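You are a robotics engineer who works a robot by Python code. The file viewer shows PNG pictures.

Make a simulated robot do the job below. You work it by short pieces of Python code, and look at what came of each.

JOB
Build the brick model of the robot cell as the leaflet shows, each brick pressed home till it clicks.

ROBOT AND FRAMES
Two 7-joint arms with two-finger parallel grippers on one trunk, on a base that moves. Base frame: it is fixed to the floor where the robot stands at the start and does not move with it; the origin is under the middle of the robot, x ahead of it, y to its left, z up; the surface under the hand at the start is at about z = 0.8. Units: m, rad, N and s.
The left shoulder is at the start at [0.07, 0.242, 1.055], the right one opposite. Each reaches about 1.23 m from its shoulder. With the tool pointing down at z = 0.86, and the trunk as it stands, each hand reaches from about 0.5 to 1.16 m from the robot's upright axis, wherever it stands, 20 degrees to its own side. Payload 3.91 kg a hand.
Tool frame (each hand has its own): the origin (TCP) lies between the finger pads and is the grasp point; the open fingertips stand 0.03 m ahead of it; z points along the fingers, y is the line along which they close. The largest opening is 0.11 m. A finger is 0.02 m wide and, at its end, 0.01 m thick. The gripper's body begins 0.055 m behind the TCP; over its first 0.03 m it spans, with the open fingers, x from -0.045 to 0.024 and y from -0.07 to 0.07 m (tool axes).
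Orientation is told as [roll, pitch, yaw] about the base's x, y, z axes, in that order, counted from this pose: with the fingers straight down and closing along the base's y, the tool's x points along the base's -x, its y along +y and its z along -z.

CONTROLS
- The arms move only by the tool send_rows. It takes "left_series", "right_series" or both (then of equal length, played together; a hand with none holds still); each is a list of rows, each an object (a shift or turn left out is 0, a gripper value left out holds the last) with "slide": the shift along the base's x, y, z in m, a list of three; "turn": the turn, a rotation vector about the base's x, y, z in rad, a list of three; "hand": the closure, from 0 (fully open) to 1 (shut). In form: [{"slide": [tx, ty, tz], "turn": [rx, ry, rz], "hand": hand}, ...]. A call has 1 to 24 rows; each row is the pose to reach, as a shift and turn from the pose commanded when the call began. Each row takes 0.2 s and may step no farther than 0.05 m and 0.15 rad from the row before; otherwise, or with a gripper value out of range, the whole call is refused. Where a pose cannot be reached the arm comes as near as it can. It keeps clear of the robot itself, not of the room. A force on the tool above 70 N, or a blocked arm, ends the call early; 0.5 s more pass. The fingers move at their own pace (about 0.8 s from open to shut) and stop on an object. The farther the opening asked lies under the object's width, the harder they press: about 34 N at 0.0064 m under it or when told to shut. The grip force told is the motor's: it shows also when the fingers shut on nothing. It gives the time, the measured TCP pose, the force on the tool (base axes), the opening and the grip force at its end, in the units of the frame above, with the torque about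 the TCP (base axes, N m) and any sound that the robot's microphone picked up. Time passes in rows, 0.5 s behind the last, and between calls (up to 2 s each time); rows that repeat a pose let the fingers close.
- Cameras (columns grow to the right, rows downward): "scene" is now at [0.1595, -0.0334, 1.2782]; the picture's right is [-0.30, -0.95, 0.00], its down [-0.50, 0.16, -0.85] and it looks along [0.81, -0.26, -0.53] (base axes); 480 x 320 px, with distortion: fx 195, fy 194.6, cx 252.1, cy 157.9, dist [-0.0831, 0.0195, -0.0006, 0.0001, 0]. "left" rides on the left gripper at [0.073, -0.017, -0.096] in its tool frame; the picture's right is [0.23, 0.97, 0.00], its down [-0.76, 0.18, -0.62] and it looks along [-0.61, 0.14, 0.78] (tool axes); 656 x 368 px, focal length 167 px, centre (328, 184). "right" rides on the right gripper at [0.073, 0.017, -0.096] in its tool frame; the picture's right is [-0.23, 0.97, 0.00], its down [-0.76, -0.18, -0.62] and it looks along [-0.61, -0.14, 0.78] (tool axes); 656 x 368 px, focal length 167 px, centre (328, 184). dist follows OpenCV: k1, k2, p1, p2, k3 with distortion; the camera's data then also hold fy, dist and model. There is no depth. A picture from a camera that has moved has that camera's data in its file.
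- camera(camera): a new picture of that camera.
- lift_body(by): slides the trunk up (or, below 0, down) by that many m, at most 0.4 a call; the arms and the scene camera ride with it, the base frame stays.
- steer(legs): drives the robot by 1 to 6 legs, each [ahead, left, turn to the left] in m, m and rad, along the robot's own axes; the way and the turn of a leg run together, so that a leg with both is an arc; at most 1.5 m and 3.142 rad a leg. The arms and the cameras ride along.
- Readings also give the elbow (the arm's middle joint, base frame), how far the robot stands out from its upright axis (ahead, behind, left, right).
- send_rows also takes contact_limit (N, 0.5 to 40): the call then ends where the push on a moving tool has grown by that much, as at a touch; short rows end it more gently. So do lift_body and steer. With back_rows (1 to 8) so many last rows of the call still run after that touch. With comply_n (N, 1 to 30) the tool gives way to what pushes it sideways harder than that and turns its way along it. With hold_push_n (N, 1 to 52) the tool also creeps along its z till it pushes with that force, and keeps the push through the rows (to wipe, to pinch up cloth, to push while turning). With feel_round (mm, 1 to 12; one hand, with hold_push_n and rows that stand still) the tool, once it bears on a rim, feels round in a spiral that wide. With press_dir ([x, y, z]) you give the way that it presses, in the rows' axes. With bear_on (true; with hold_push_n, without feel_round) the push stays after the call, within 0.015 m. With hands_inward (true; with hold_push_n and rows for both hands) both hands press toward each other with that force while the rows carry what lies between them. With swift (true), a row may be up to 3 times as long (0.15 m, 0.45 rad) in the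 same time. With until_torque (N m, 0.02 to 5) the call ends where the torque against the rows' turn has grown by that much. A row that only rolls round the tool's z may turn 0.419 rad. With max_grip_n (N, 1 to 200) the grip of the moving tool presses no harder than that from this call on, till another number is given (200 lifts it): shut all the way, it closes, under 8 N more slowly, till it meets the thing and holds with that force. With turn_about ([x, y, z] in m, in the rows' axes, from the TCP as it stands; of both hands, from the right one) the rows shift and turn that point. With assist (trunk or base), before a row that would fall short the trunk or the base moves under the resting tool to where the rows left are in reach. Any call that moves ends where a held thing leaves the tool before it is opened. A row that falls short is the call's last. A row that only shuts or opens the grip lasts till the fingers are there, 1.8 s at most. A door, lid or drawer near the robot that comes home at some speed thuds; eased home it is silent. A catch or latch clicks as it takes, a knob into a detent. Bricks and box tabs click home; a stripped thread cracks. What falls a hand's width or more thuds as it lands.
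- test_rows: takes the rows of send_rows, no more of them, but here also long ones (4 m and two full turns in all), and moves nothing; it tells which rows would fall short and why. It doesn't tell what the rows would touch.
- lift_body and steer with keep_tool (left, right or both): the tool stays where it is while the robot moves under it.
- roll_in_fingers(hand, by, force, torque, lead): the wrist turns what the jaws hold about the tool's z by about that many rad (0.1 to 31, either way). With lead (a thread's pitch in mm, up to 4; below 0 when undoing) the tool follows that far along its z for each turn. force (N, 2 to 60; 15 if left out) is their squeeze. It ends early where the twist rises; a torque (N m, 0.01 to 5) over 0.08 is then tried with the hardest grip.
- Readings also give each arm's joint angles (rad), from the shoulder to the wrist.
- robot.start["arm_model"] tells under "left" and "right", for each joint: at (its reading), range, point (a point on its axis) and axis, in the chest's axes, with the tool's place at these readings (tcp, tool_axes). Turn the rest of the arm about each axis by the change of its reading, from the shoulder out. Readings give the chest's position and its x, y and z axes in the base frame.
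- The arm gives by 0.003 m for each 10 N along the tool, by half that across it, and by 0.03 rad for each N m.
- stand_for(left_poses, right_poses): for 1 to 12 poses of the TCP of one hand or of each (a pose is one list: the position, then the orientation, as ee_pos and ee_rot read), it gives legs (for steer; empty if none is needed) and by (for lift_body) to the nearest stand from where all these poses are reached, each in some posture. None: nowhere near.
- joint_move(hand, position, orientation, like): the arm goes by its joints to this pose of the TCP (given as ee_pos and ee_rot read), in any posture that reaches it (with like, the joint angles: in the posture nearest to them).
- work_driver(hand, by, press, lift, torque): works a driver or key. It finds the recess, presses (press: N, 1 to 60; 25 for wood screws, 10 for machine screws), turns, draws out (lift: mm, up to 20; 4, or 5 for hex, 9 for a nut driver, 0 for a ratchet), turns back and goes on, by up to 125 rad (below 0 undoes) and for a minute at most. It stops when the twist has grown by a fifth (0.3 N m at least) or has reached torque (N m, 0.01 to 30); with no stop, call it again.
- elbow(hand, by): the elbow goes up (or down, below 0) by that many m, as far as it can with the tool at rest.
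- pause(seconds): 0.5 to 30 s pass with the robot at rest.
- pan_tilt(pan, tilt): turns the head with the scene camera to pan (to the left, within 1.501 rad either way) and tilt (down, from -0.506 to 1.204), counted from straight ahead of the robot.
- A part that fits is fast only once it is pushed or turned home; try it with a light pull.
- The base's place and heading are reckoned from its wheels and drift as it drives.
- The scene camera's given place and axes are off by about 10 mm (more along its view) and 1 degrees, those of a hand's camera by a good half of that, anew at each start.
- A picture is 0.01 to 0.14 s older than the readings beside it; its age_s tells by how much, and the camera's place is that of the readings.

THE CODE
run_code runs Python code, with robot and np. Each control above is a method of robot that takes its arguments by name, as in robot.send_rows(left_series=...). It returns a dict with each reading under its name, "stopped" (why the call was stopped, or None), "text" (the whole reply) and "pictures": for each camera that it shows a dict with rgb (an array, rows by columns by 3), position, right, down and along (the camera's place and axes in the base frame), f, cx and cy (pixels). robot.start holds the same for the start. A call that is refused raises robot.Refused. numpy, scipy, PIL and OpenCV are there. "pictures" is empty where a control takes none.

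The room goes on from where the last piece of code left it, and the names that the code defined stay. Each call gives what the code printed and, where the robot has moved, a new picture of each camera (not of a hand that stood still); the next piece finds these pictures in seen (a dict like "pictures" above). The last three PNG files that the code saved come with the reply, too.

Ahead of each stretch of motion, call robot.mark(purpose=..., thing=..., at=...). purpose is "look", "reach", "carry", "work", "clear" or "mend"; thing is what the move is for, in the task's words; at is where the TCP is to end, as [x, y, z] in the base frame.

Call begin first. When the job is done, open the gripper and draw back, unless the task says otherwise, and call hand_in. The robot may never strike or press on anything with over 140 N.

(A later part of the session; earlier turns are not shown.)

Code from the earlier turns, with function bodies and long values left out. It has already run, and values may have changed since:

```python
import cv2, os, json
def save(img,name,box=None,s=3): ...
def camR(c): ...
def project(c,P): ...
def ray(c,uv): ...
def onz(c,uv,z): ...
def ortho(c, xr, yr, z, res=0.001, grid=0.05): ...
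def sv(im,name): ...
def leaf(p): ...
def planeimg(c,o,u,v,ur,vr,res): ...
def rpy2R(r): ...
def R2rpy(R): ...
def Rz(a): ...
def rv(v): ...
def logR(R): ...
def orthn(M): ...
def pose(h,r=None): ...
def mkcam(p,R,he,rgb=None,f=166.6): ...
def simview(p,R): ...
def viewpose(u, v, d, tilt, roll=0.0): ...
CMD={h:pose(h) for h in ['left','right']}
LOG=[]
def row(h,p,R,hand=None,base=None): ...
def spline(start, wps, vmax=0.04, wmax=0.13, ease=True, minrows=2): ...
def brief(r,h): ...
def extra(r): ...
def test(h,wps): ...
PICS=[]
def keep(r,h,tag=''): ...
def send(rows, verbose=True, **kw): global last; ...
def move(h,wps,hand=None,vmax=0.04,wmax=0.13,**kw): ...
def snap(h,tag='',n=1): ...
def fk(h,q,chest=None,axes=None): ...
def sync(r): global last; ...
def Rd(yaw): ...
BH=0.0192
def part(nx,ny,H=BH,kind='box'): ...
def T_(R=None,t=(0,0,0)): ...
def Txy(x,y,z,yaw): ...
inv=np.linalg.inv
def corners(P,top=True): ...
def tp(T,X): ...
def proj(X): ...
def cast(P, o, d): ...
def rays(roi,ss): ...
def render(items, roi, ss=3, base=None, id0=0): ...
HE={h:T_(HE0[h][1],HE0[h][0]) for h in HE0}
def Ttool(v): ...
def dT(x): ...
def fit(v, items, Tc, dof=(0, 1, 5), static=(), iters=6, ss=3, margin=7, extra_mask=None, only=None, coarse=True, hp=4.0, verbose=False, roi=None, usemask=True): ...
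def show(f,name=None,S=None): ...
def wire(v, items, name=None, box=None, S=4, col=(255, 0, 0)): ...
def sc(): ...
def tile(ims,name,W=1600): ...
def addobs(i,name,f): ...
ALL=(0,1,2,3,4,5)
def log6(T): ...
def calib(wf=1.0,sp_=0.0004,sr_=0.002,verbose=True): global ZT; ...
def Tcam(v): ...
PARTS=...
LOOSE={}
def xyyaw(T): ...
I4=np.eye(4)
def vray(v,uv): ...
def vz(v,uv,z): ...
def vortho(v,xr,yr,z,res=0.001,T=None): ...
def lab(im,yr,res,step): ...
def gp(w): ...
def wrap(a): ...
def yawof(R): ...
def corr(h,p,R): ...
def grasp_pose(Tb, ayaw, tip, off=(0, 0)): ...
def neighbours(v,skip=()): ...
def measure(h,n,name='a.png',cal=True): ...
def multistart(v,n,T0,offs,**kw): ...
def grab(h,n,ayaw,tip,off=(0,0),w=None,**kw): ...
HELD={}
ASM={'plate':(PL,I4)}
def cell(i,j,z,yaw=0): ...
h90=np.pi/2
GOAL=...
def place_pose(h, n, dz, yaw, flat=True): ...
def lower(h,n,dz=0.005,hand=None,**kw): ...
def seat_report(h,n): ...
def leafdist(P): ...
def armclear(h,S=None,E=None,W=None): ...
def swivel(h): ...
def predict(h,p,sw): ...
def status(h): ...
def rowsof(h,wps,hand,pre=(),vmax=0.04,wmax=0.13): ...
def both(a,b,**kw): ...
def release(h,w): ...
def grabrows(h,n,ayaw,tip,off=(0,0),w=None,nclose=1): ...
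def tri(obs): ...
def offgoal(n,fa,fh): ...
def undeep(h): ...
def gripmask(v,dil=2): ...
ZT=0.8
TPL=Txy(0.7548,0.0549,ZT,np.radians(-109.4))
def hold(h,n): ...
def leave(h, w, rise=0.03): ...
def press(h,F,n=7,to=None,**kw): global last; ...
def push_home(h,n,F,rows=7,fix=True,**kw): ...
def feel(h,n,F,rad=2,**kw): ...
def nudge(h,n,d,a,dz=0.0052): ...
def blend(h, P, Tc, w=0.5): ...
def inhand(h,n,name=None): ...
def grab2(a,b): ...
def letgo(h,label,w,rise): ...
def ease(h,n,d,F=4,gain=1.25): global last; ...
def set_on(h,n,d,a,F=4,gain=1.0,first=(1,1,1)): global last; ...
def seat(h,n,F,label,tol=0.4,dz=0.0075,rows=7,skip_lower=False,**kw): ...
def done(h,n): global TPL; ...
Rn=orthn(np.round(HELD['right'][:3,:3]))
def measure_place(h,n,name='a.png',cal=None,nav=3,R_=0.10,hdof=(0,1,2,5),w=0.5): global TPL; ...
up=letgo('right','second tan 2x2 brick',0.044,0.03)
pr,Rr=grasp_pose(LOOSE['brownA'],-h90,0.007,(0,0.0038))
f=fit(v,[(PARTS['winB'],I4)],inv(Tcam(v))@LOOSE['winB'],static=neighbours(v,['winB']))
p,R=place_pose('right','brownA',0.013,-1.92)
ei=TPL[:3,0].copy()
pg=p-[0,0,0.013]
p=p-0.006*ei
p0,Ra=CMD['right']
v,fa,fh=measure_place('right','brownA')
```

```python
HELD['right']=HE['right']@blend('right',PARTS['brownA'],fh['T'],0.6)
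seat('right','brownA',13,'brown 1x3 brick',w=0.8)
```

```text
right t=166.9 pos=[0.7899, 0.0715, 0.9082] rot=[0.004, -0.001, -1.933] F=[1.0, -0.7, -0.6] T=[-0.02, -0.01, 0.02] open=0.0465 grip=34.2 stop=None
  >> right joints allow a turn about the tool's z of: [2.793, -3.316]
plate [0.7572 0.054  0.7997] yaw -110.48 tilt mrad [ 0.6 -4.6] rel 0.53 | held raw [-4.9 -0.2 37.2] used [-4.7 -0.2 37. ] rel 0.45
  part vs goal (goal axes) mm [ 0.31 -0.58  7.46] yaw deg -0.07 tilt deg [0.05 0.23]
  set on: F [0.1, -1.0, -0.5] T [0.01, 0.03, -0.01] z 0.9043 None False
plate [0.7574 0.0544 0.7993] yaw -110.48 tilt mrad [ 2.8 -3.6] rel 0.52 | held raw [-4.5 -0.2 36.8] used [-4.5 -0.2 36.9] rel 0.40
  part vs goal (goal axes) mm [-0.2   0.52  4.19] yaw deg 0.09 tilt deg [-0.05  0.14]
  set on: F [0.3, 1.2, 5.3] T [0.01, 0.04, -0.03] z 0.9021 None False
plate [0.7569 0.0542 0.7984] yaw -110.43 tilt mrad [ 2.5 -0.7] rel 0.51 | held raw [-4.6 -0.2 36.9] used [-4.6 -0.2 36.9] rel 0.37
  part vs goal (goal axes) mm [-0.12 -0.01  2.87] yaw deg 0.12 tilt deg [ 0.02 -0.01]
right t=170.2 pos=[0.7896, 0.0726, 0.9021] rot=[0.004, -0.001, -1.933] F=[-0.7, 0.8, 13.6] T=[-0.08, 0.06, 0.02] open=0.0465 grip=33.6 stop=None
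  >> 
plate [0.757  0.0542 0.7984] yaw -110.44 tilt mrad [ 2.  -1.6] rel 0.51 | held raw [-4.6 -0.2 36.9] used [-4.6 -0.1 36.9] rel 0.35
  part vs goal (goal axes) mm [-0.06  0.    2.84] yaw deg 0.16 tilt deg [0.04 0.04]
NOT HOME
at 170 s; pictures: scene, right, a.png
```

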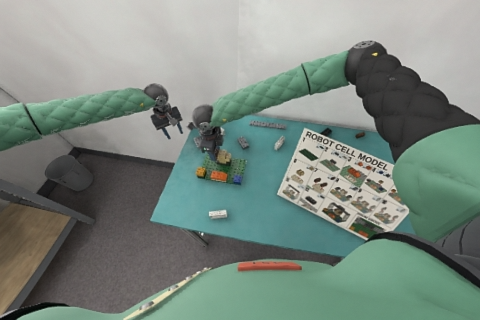

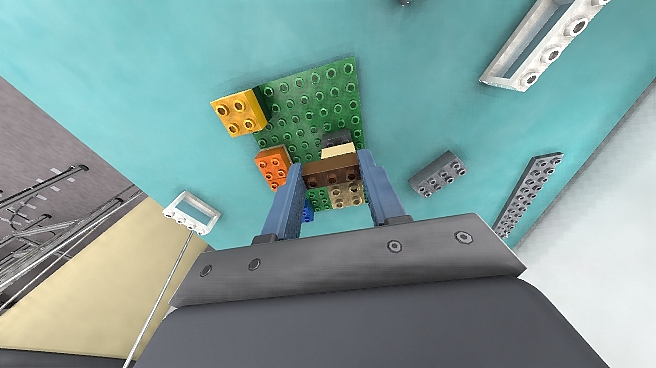

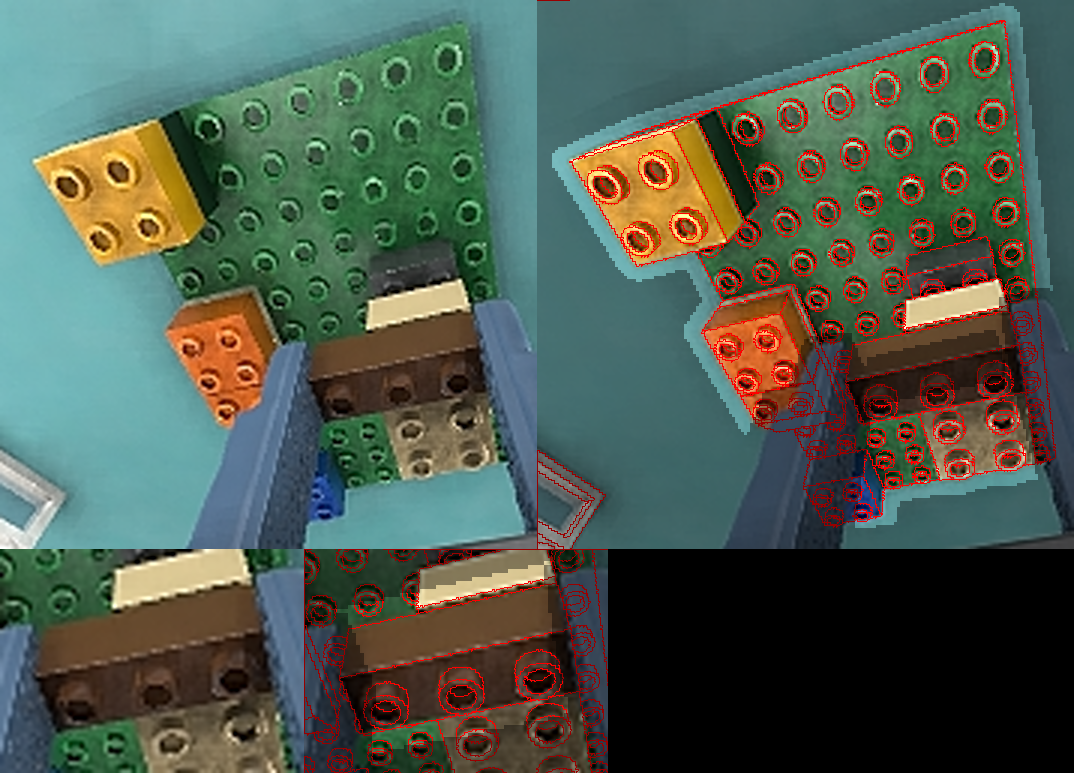

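```python
push_home('right','brownA',19,fix=False,w=0.8,name=None)
```

```text
right t=171.8 pos=[0.7896, 0.0727, 0.902] rot=[0.004, -0.002, -1.933] F=[-2.0, -0.4, 20.4] T=[-0.17, 0.1, -0.01] open=0.0465 grip=34.2 stop=None
  >> 
plate [0.757  0.0543 0.7983] yaw -110.45 tilt mrad [ 2.2 -2.5] rel 0.51 | held raw [-4.6 -0.2 36.9] used [-4.6 -0.2 36.9] rel 0.38
  part vs goal (goal axes) mm [-0.1   0.04  2.86] yaw deg 0.02 tilt deg [0.   0.15]
NOT HOME
at 172 s; pictures: scene
```

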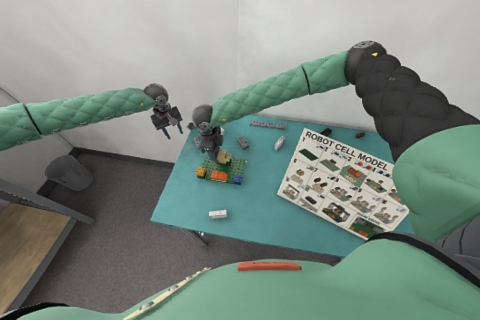

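```python
push_home('right','brownA',26,fix=False,w=0.8)
```

```text
right t=173.4 pos=[0.7916, 0.0733, 0.9027] rot=[0.003, -0.005, -1.932] F=[-1.9, 0.0, 25.4] T=[-0.17, 0.18, -0.03] open=0.0465 grip=33.9 stop=None
  >> heard: pop
plate [0.7586 0.0542 0.799 ] yaw -110.35 tilt mrad [ 4.2 -0.4] rel 0.51 | held raw [-5.7 -0.4 38.3] used [-4.9 -0.3 37.2] rel 0.36
  part vs goal (goal axes) mm [-0.14  0.3   2.62] yaw deg -0.15 tilt deg [-0.    0.16]
NOT HOME
at 173 s; pictures: scene, a.png
```

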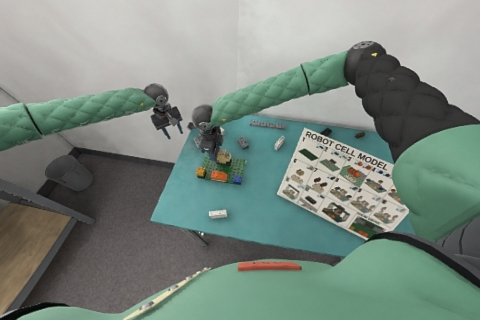

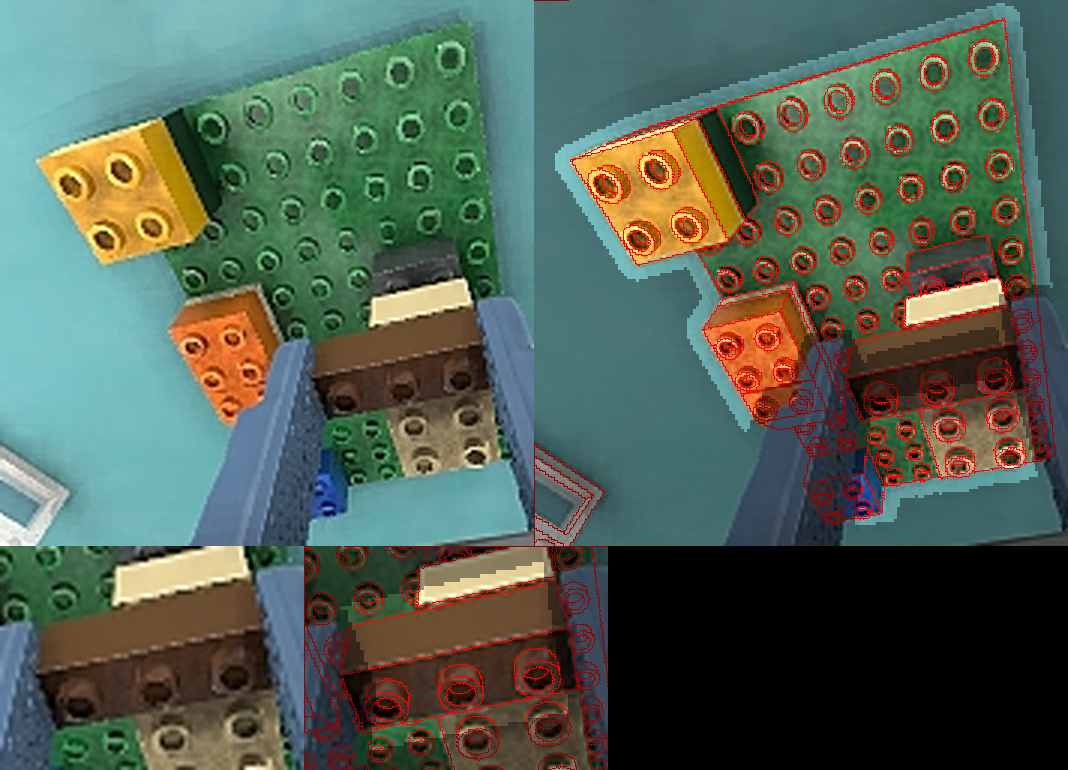

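```python
vs=[w for w in PICS if w['tag']=='place_brownA']
v1,v2=vs[-2],snap('right','afterpop',6)
bx=(290,120,380,215)
def crop(v,bx,S): return cv2.resize(v['rgb'][bx[1]:bx[3],bx[0]:bx[2]],None,fx=S,fy=S,interpolation=cv2.INTER_CUBIC)
tile([crop(v1,bx,9),crop(v2,bx,9)],'a.png',1700)
def partfits(v,names,held=None,dof=(0,1,2)):
    Ti=inv(Tcam(v)); st0=[(PARTS[held[1]],inv(HE[held[0]])@HELD[held[0]])] if held else []
    base=[x for k,x in ASM.items() if k not in names]
    fa=fit(v,base,Ti@TPL,dof=ALL,static=st0+[(ASM[k][0],Ti@TPL@ASM[k][1]) for k in names],coarse=False,iters=6,ss=2)
    for n in names:
        f=fit(v,[(PARTS[n],I4)],fa['T']@GOAL[n],dof=dof,static=st0+[(P,fa['T']@T) for k,(P,T) in ASM.items() if k!=n],coarse=False,iters=10)
        print('  ',n,(log6(inv(fa['T']@GOAL[n])@f['T'])*1000).round(2),'sd',(f['sd']*1000).round(2),'rel %.2f'%f['rel'])
    return fa
for w in (v1,v2): partfits(w,['tan4','tanB'],('right','brownA'),dof=(2,)); print()
print(LOG[-1]); print(LOG[-2])
S4=snap('scene',n=4); save(S4['rgb'],'b.png',(180,120,260,200),10)
```

```text
tan4 [ 0.   -0.    0.87  0.   -0.   -0.  ] sd [0.08] rel 0.28
   tanB [ 0.   -0.    0.09  0.   -0.   -0.  ] sd [0.06] rel 0.53

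   tan4 [-0.   -0.    0.26  0.    0.   -0.  ] sd [0.07] rel 0.28
   tanB [ 0.   -0.   -0.47  0.    0.   -0.  ] sd [0.06] rel 0.55

time: 173.4
left_ee_pos: [0.924, 0.2443, 0.9162]
left_ee_rot: [-0.008, 0.008, 0.325]
left_force: [0.5, 0.2, 0.2]
left_mean force: [0.04, 0.16, -0.02]
left_torque: [0.01, 0.04, 0.02]
left_opening: 0.0484
left_grasp_force: 0.1
left_joint angles: [1.344, 0.754, -1.758, 1.689, -1.782, 1.246, -1.834]
left_elbow: [0.6211, 0.6179, 1.2745]
right_ee_pos: [0.7916, 0.0733, 0.9027]
right_ee_rot: [0.003, -0.005, -1.932]
right_force: [-1.9, 0.0, 25.4]
right_mean force: [-1.93, -0.32, 24.75]
right_torque: [-0.17, 0.18, -0.03]
right_opening: 0.0465
right_grasp_force: 33.9
right_joint angles: [1.389, 0.405, -1.904, 1.843, -1.866, 1.239, 0.314]
right_elbow: [0.7184, -0.3911, 1.2747]
right joints allow a turn about the tool's z of: [3.316, -3.316]
trunk travel left (down, up): [-0.824, 0.116]
robot x, y, heading: [0.1473, 0.0289, -0.001]
stands out: [0.841, 0.27, 0.678, 0.506]
chest position: [0.1607, 0.0317, 1.3776]
chest axes: [[1.0, 0.0037, -0.0085], [-0.0037, 1.0, -0.0016], [0.0085, 0.0016, 1.0]]
head pan, tilt: [-0.199, 0.998]
heard: pop
time: 171.8
left_ee_pos: [0.924, 0.2444, 0.9162]
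left_ee_rot: [-0.008, 0.008, 0.325]
left_force: [-0.6, -0.7, 0.5]
left_mean force: [-0.3, 0.0, -0.04]
left_torque: [0.0, 0.0, -0.01]
left_opening: 0.0484
left_grasp_force: 0.0
left_joint angles: [1.346, 0.754, -1.758, 1.691, -1.782, 1.246, -1.834]
left_elbow: [0.6244, 0.6184, 1.2783]
right_ee_pos: [0.7896, 0.0727, 0.902]
right_ee_rot: [0.004, -0.002, -1.933]
right_force: [-2.0, -0.4, 20.4]
right_mean force: [-1.07, 0.38, 18.18]
right_torque: [-0.17, 0.1, -0.01]
right_opening: 0.0465
right_grasp_force: 34.2
right_joint angles: [1.391, 0.407, -1.904, 1.847, -1.866, 1.237, 0.316]
right_elbow: [0.72, -0.3931, 1.2749]
right joints allow a turn about the tool's z of: [3.316, -3.316]
trunk travel left (down, up): [-0.824, 0.116]
robot x, y, heading: [0.1473, 0.0289, -0.001]
stands out: [0.841, 0.27, 0.678, 0.507]
chest position: [0.161, 0.032, 1.3763]
chest axes: [[1.0, 0.0037, -0.009], [-0.0037, 1.0, -0.0016], [0.009, 0.0017, 1.0]]
head pan, tilt: [-0.199, 0.998]
at 173 s; pictures: a.png, b.png
```

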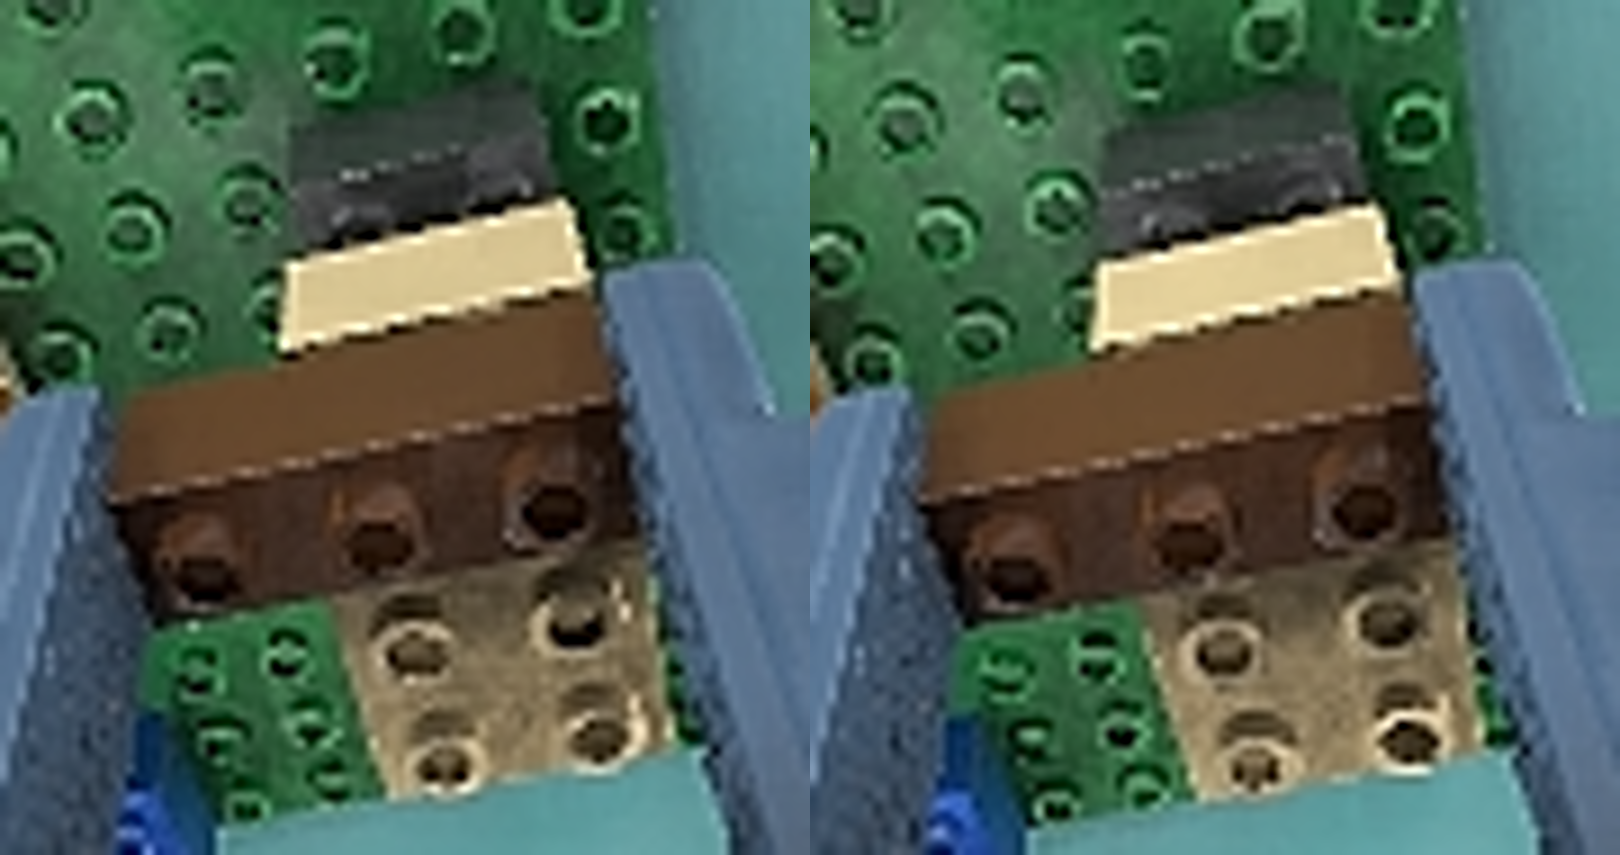

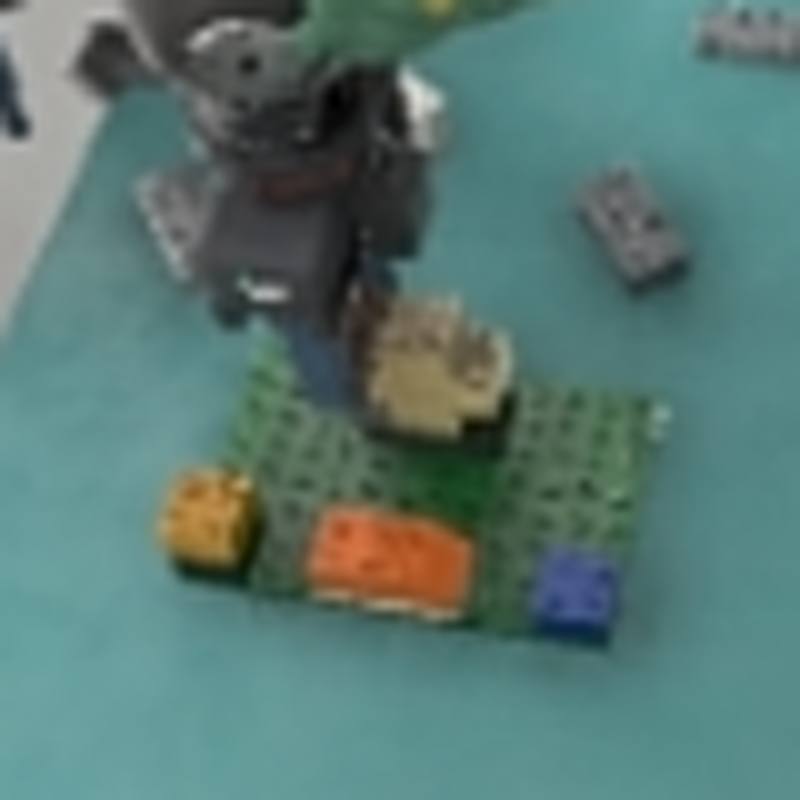

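```python
TPL=Txy(0.7575,0.0543,ZT,np.radians(-110.45)); ei=TPL[:3,0].copy(); ej=TPL[:3,1].copy()
top=tp(TPL@GOAL['tanB'],[0,0,BH+0.0045+0.03])
robot.mark(purpose='mend',thing='tan stack under the brown brick',at=top.tolist())
pre,up=leave('right',0.058,0.026); r=send({'right':pre}); HELD['right']=None
Rl_=corr('right',up[0],Rd(np.radians(-110.45)))[1]
rows=rowsof('right',[(up[0],Rl_)],gp(0.058),vmax=0.025)+rowsof('right',[(top+[0,0,0.008],Rl_)],gp(0.006),pre=[(up[0],Rl_,gp(0.058))],vmax=0.015)+[(top+[0,0,0.008],Rl_,gp(0.006))]
r=send({'right':rows})
v=snap('right','mend',5)
ASM['brownA']=(PARTS['brownA'],GOAL['brownA']@Txy(0,0,0.0029,0))
fa=partfits(v,['dgray','tan4','tanB','brownA'],dof=(2,))
print((HE['right']@fa['T']@GOAL['tanB'])[:3,3]*1000)
tile([crop(v,(270,70,380,210),6),wire(v,[(P,fa['T']@T) for P,T in ASM.values()],box=(270,70,380,210),S=6)],'a.png')
```

```text
right t=175.0 pos=[0.7914, 0.0738, 0.9027] rot=[0.003, -0.003, -1.934] F=[-0.7, -0.9, -0.8] T=[-0.01, 0.0, 0.01] open=0.0585 grip=0.0 stop=None
  >> right joints allow a turn about the tool's z of: [2.793, -3.316]
right t=176.9 pos=[0.7863, 0.044, 0.9257] rot=[0.0, 0.003, -1.924] F=[-0.8, -0.1, 0.1] T=[-0.03, 0.0, 0.0] open=0.0057 grip=0.1 stop=None
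  >> right joints allow a turn about the tool's z of: [2.793, -3.316]
   dgray [-0.   -0.    0.97  0.    0.   -0.  ] sd [0.39] rel 0.30
   tan4 [ 0.    0.    0.38  0.    0.   -0.  ] sd [0.11] rel 0.33
   tanB [ 0.   -0.   -1.31  0.    0.   -0.  ] sd [0.22] rel 0.58
   brownA [-0.   -0.   -0.29  0.   -0.   -0.  ] sd [0.25] rel 0.70
[-0.58515292  2.51151914 61.84235187]
at 177 s; pictures: scene, right, a.png
```

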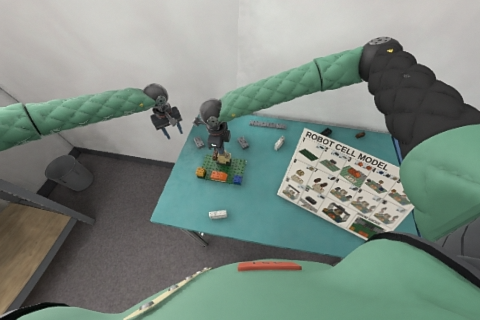

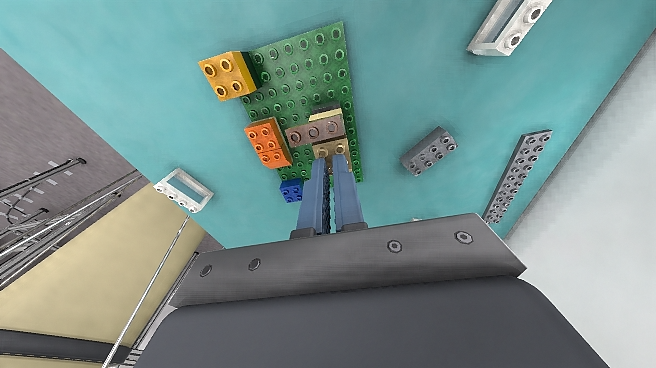

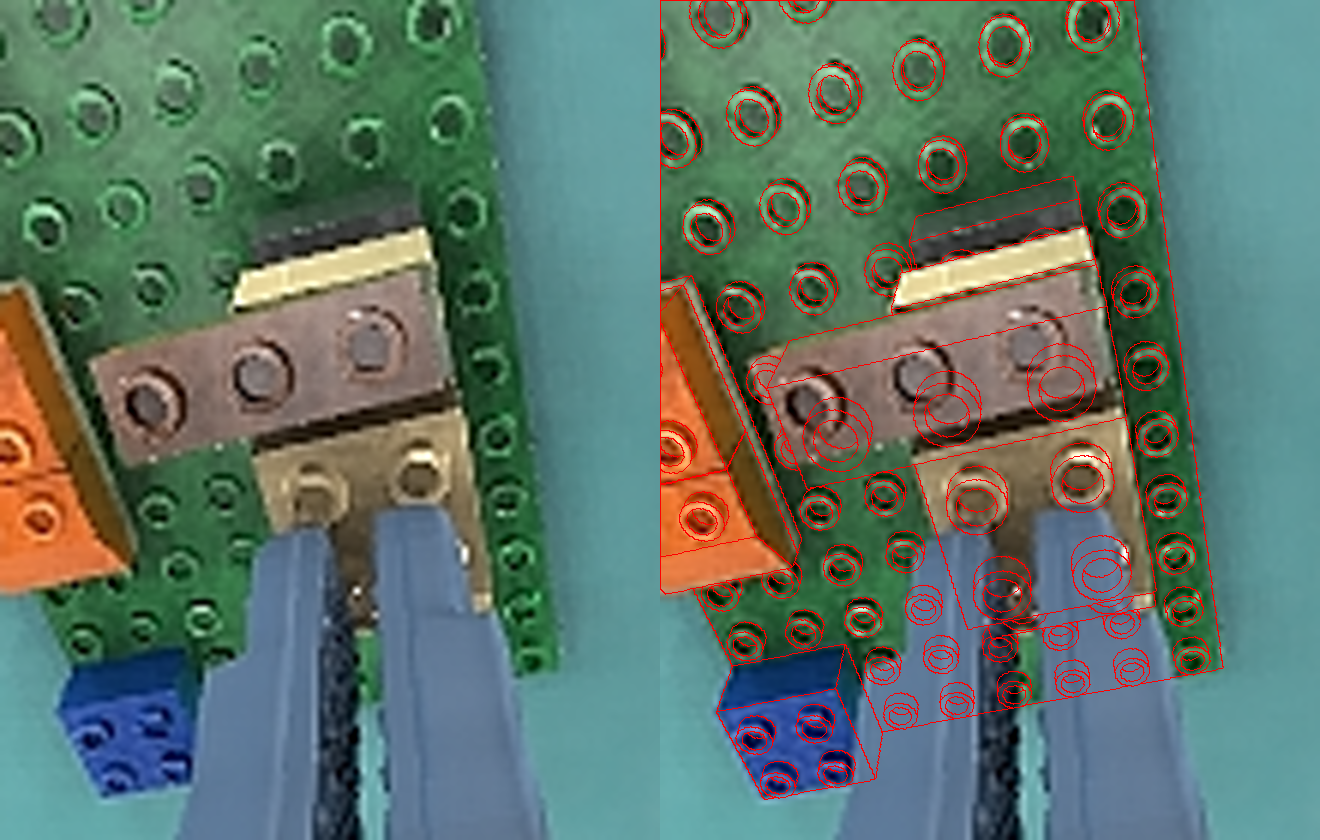

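```python
del ASM['brownA']
st=[(P,fa['T']@T) for P,T in ASM.values()]; res_=[]
for ang in(-0.1,-0.2,-0.28):
  for dy in(0,0.001):
    T0=fa['T']@GOAL['brownA']@T_(rv([ang,0,0]),(0,dy,0.003))
    f=fit(v,[(PARTS['brownA'],I4)],T0,dof=ALL,static=st,iters=20); res_.append(f)
    print((log6(inv(fa['T']@GOAL['brownA'])@f['T'])*1000).round(1),round(f['rel'],3))
fb=min(res_,key=lambda f:f['rel']); show(fb,'a.png')
for n in['tan4','tanB']:
    f=fit(v,[(PARTS[n],I4)],fa['T']@GOAL[n],dof=(0,1,5),static=[(P,fa['T']@T) for k,(P,T) in ASM.items() if k!=n]+[(PARTS['brownA'],fb['T'])],coarse=False,iters=10)
    print(n,(log6(inv(fa['T']@GOAL[n])@f['T'])*1000).round(2),f['rel'])
print([l for t in LOG[-2:] for l in t.split('\n') if 'heard' in l])
print(sorted(os.listdir('pics'))[-8:])
```

```text
[  -0.9   -0.5    2.5 -254.2  -84.6   39.9] 0.446
[  -1.6   -0.9    1.5 -259.1  -57.6   34.2] 0.46
[  -0.9   -0.5    2.5 -255.   -83.5   39.1] 0.448
[  -0.9   -0.4    2.4 -251.2  -86.2   39.8] 0.449
[  -1.7   -0.9    1.5 -257.5  -53.9   33.6] 0.458
[  -0.9   -0.5    2.4 -253.3  -84.3   39.3] 0.449
tan4 [ 0.14 -0.26  0.   -0.   -0.   -6.1 ] 0.3046646211432344
tanB [-0.61 -0.14  0.    0.   -0.    4.25] 0.440688786663256
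[]
['416_right.json', '416_right.png', '417_left.json', '417_left.png', '417_right.json', '417_right.png', '417_scene.json', '417_scene.png']
at 177 s; pictures: a.png
```

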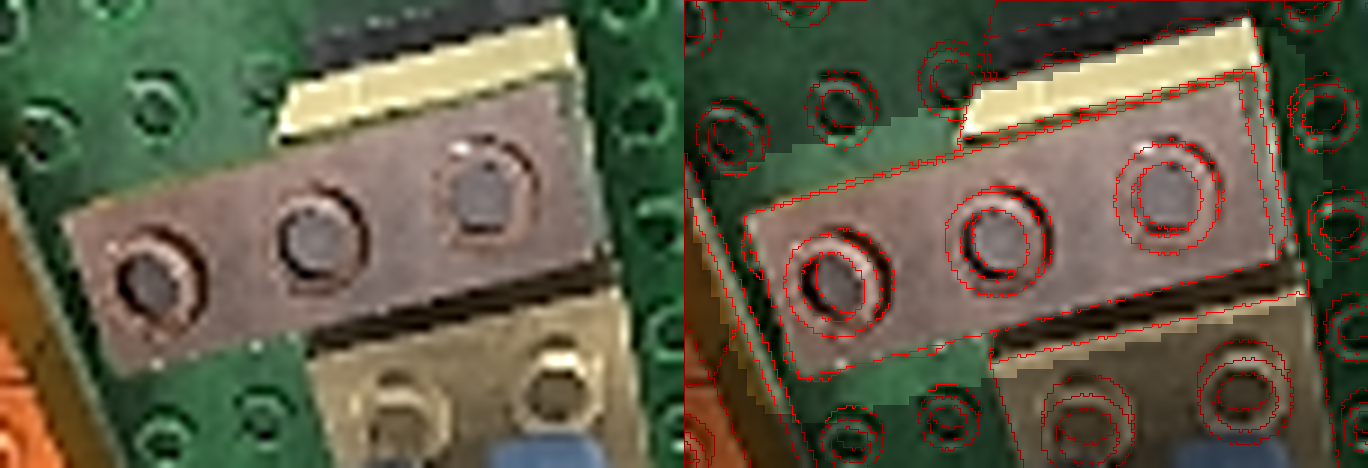

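```python
TPL=Tcam(v)@fa['T']; BR=inv(fa['T'])@fb['T']
top=tp(TPL@GOAL['tanB'],[0,0,BH+0.0045+0.03])
pc,Rc=corr('right',top+[0,0,0.002],pose('right')[1])
r=send({'right':[(0.5*(pc+CMD['right'][0])+np.r_[0.5*(pc-CMD['right'][0])[:2],0],CMD['right'][1],None),(pc,CMD['right'][1],None)]},verbose=False)
r=press('right',27,7)
def look_brown(n,BR):
    v=snap('right','mend',5); Ti=inv(Tcam(v))
    fa=fit(v,list(ASM.values()),Ti@TPL,dof=(0,1,2,5),static=[(PARTS[n],Ti@TPL@BR)],iters=2,ss=2)
    fa=fit(v,list(ASM.values()),fa['T'],dof=ALL,static=[(PARTS[n],fa['T']@BR)],coarse=False,iters=6,ss=2)
    fb=fit(v,[(PARTS[n],I4)],fa['T']@BR,dof=ALL,static=[(P,fa['T']@T) for P,T in ASM.values()],iters=15)
    print('brown vs goal',(log6(inv(fa['T']@GOAL[n])@fb['T'])*1000).round(1),'rel %.2f'%fb['rel'],'plate',(Tcam(v)@fa['T'])[:3,3].round(4),'head in tool',((HE['right']@fa['T']@GOAL['tanB'])[:3,3]*1000).round(1))
    return v,fa,fb
v,fa,fb=look_brown('brownA',BR); show(fb,'a.png')
```

```text
right t=179.2 pos=[0.7882, 0.0429, 0.9193] rot=[-0.002, -0.003, -1.923] F=[-5.9, -5.5, 26.5] T=[-0.18, 0.21, -0.02] open=0.0057 grip=0.0 stop=None
  >> heard: click
brown vs goal [-4.000e-01 -2.000e-01  3.400e+00 -2.187e+02 -9.170e+01  4.260e+01] rel 0.45 plate [0.7576 0.0548 0.8013] head in tool [ 0.8 -0.4 54.1]
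at 179 s; pictures: scene, right, a.png
```

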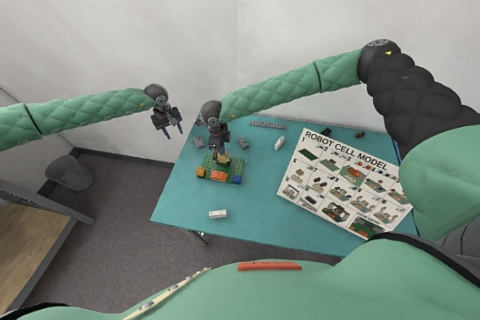

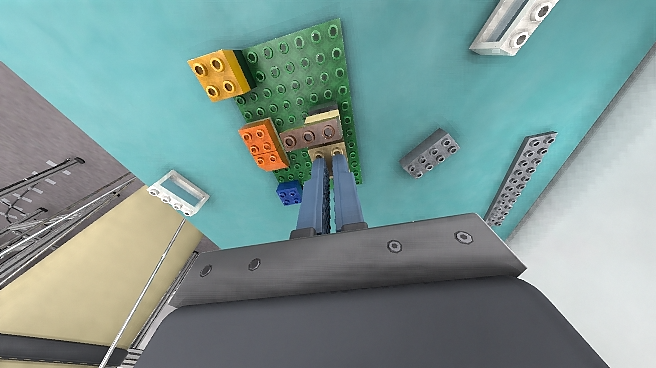

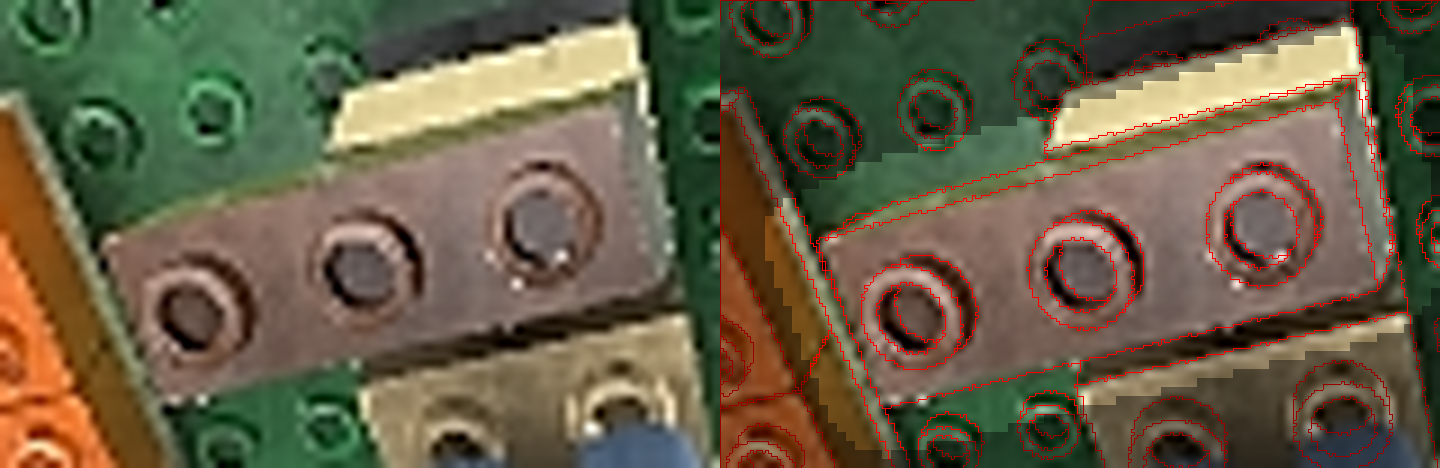

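```python
TPL=Txy(0.7576,0.0546,ZT,np.radians(-110.45))
BR=GOAL['brownA']@T_(rv([-0.236,-0.088,0.041]),(-0.0007,-0.0004,0.003))
# brick in tool as before: long axis along the tool's y, 4.5 mm off centre
Hd=T_(Rd(-h90).T,(-0.0045,0,0.0365))
Tg=TPL@BR@inv(Hd); print(Tg[:3,3],R2rpy(Tg[:3,:3]))
pg=Tg[:3,3]-0.024*Tg[:3,2]
robot.mark(purpose='mend',thing='brown 1x3 brick',at=Tg[:3,3].tolist())
_,up=leave('right',None,0.015)
b=rowsof('right',[up],gp(0.006),vmax=0.03); b=b+[(*up,gp(0.064))]
b=rowsof('right',[(pg+[0,0,0.002],Tg[:3,:3])],gp(0.064),pre=b,vmax=0.012,wmax=0.06)
a=rowsof('left',[(np.array([0.935,0.315,0.92]),CMD['left'][1])],None,vmax=0.025)
r=both(a,b)
v,fa,fb=look_brown('brownA',BR); show(fb,'a.png')
```

```text
[0.78888974 0.08180941 0.9012899 ] [ 0.0847119  -0.23746666 -1.89660966]
left t=181.5 pos=[0.9343, 0.3131, 0.9205] rot=[-0.008, 0.008, 0.325] F=[0.2, -0.4, 0.1] T=[-0.02, -0.03, -0.01] open=0.0484 grip=0.1 stop=None
right t=181.5 pos=[0.7871, 0.0883, 0.9254] rot=[0.096, -0.239, -1.897] F=[0.1, -0.2, 0.0] T=[-0.01, 0.0, -0.02] open=0.0640 grip=0.0 stop=None
  >> left joints allow a turn about the tool's z of: [1.047, -5.061] | right joints allow a turn about the tool's z of: [2.967, -3.316]
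brown vs goal [   0.4   -0.3    3.1 -209.6 -124.6   66.2] rel 0.44 plate [0.7587 0.0547 0.7995] head in tool [-26.2   9.1  71.3]
at 181 s; pictures: scene, right, left, a.png
```

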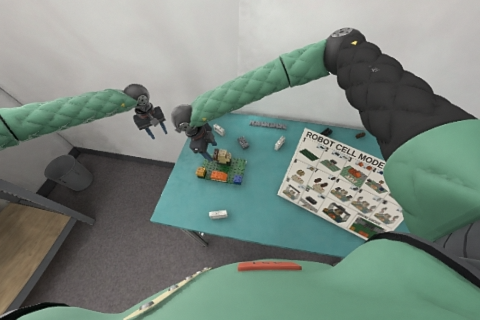

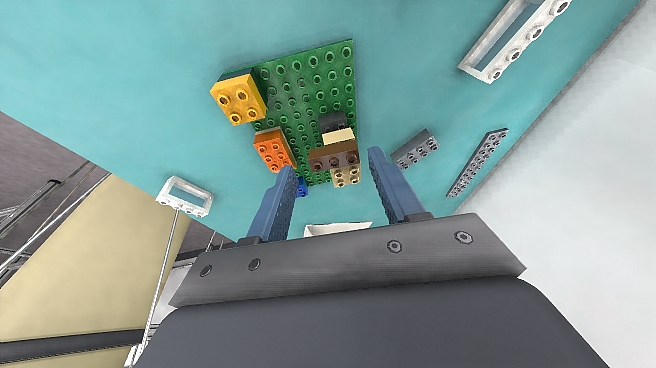

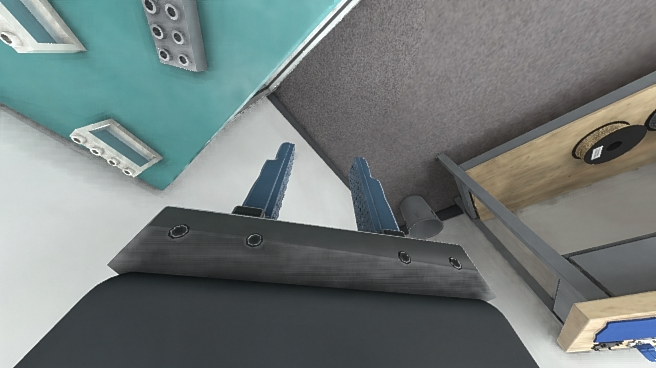

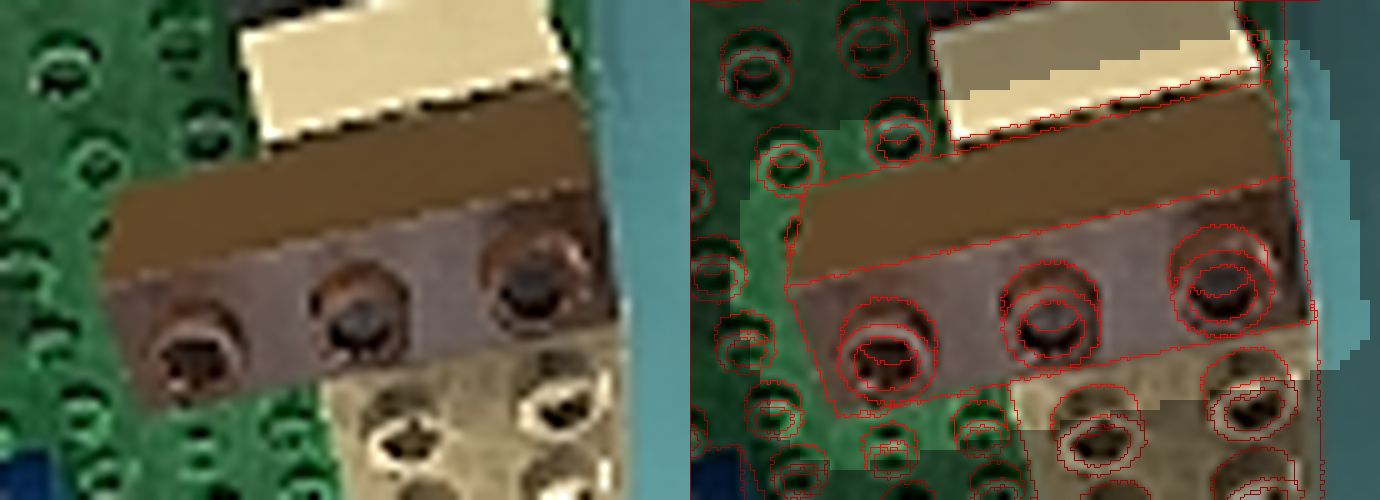

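```python
TPL=Tcam(v)@fa['T']
BR=GOAL['brownA']@T_(rv([-0.215,-0.112,0.058]),(0.0001,-0.0003,0.003))
Tg=TPL@BR@inv(Hd); pc,Rc=corr('right',Tg[:3,3],Tg[:3,:3])
rows=rowsof('right',[(pc-0.014*Tg[:3,2],Rc),(pc,Rc)],None,vmax=0.012)+[(pc,Rc,None),(pc,Rc,1.0)]
r=send({'right':rows})
v,fa,fb=look_brown('brownA',BR); show(fb,'a.png')
T=HE['right']@fb['T']; print((T[:3,3]*1000).round(1),(logR(Hd[:3,:3].T@T[:3,:3])*1000).round(1))
```

```text
right t=183.5 pos=[0.7902, 0.0816, 0.8999] rot=[0.099, -0.221, -1.885] F=[0.4, -0.4, 0.9] T=[0.02, -0.01, -0.02] open=0.0469 grip=33.6 stop=None
  >> right joints allow a turn about the tool's z of: [2.967, -3.316]
brown vs goal [   1.9    1.9    5.5 -238.6 -190.   130.3] rel 0.38 plate [0.7586 0.0545 0.7988] head in tool [-28.    6.   45.2]
[-3.7  2.2 33.5] [-17.5 -91.9  68. ]
at 184 s; pictures: scene, right, a.png
```

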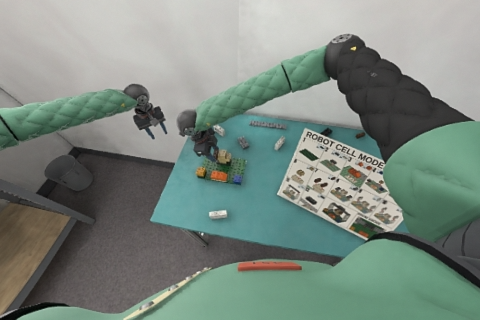

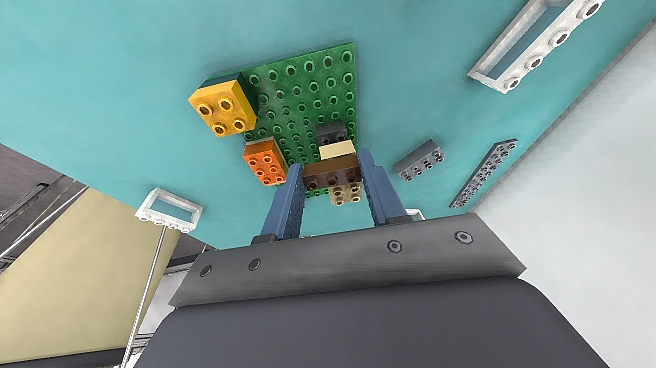

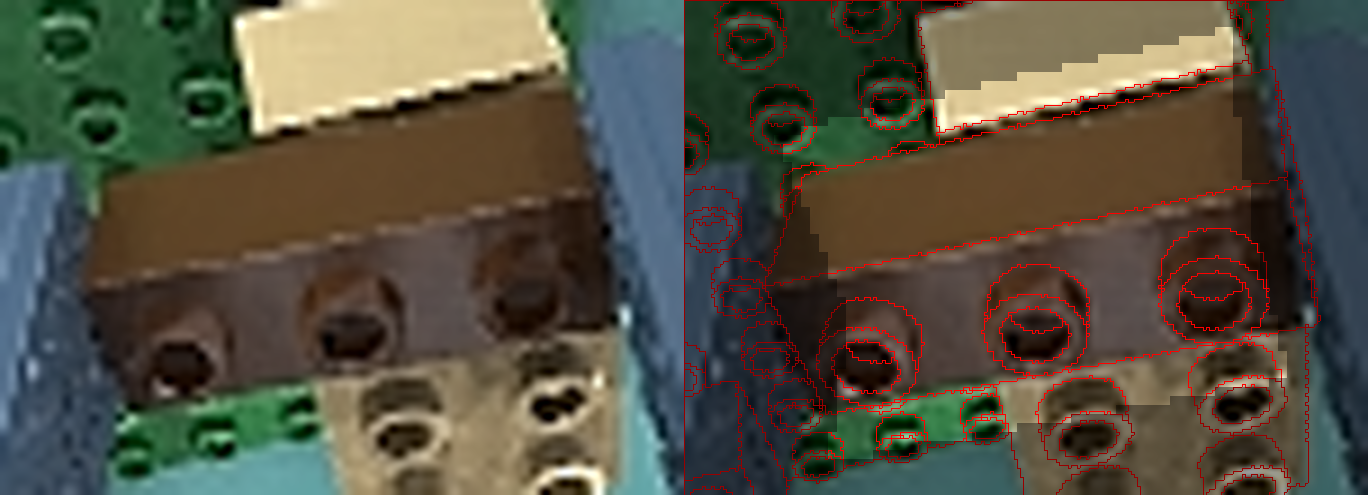

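```python
st=[(P,fa['T']@T) for P,T in ASM.values()]; outs=[]
for dof,x0 in [((0,1,2,3),[0,0,0,0,0,0]),((0,1,2,3,5),[0,0,0,0,0,0]),((0,1,2,3,4),[0,0,0,0,0,0]),(ALL,[0,0,0,0,0,0]),(ALL,[0,0,0,0,0.03,-0.02]),(ALL,[0,0,0,0,-0.03,0.02])]:
    f=fit(v,[(PARTS['brownA'],I4)],inv(HE['right'])@T_(Hd[:3,:3],(-0.005,0,0.036))@dT(np.array(x0)),dof=dof,static=st,iters=25,coarse=False)
    T=HE['right']@f['T']; print(dof,(T[:3,3]*1000).round(1),(logR(Hd[:3,:3].T@T[:3,:3])*1000).round(1),round(f['rel'],3),(f['sd']*1000).round(1))
    outs.append(f)
w=vs[-2]; Tq=inv(Tcam(w))@Txy(0.757,0.0543,0.7983,np.radians(-110.45))
for dof in[(0,1,2,3),ALL]:
    f=fit(w,[(PARTS['brownA'],I4)],inv(HE['right'])@T_(Hd[:3,:3],(-0.0046,0,0.0369)),dof=dof,static=[(P,Tq@T) for P,T in ASM.values()],iters=25,coarse=False)
    T=HE['right']@f['T']; print('earlier grip',(T[:3,3]*1000).round(1),(logR(Hd[:3,:3].T@T[:3,:3])*1000).round(1),round(f['rel'],3))
tile([crop(w,(290,135,375,200),10),crop(v,(290,135,375,200),10),show(outs[0],S=10)],'a.png',1700)
```

```text
(0, 1, 2, 3) [-4.6  0.1 35. ] [-2.9  0.  -0. ] 0.398 [0.1 0.1 0.2 6. ]
(0, 1, 2, 3, 5) [-4.2  0.2 34.4] [-10.7  -0.    7.1] 0.397 [0.1 0.1 0.2 5.5 3.4]
(0, 1, 2, 3, 4) [-4.5  0.1 34.7] [-11.8   1.3   0.1] 0.397 [0.1 0.1 0.2 6.2 4.7]
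(0, 1, 2, 3, 4, 5) [-3.9  2.1 34. ] [-11.7 -90.3  67.6] 0.386 [0.2 0.1 0.1 4.7 6.7 5.5]
(0, 1, 2, 3, 4, 5) [-3.8  2.2 33.8] [-14.8 -92.3  69. ] 0.386 [0.2 0.1 0.1 5.5 6.9 5.3]
(0, 1, 2, 3, 4, 5) [-3.8  2.2 33.8] [-13.5 -91.9  68.7] 0.386 [0.2 0.1 0.1 5.2 6.6 5.3]
earlier grip [-5.1 -0.3 38.4] [33.6  0.  -0. ] 0.374
earlier grip [-4.9 -1.1 38. ] [ 30.5  40.7 -16.4] 0.36
at 184 s; pictures: a.png
```

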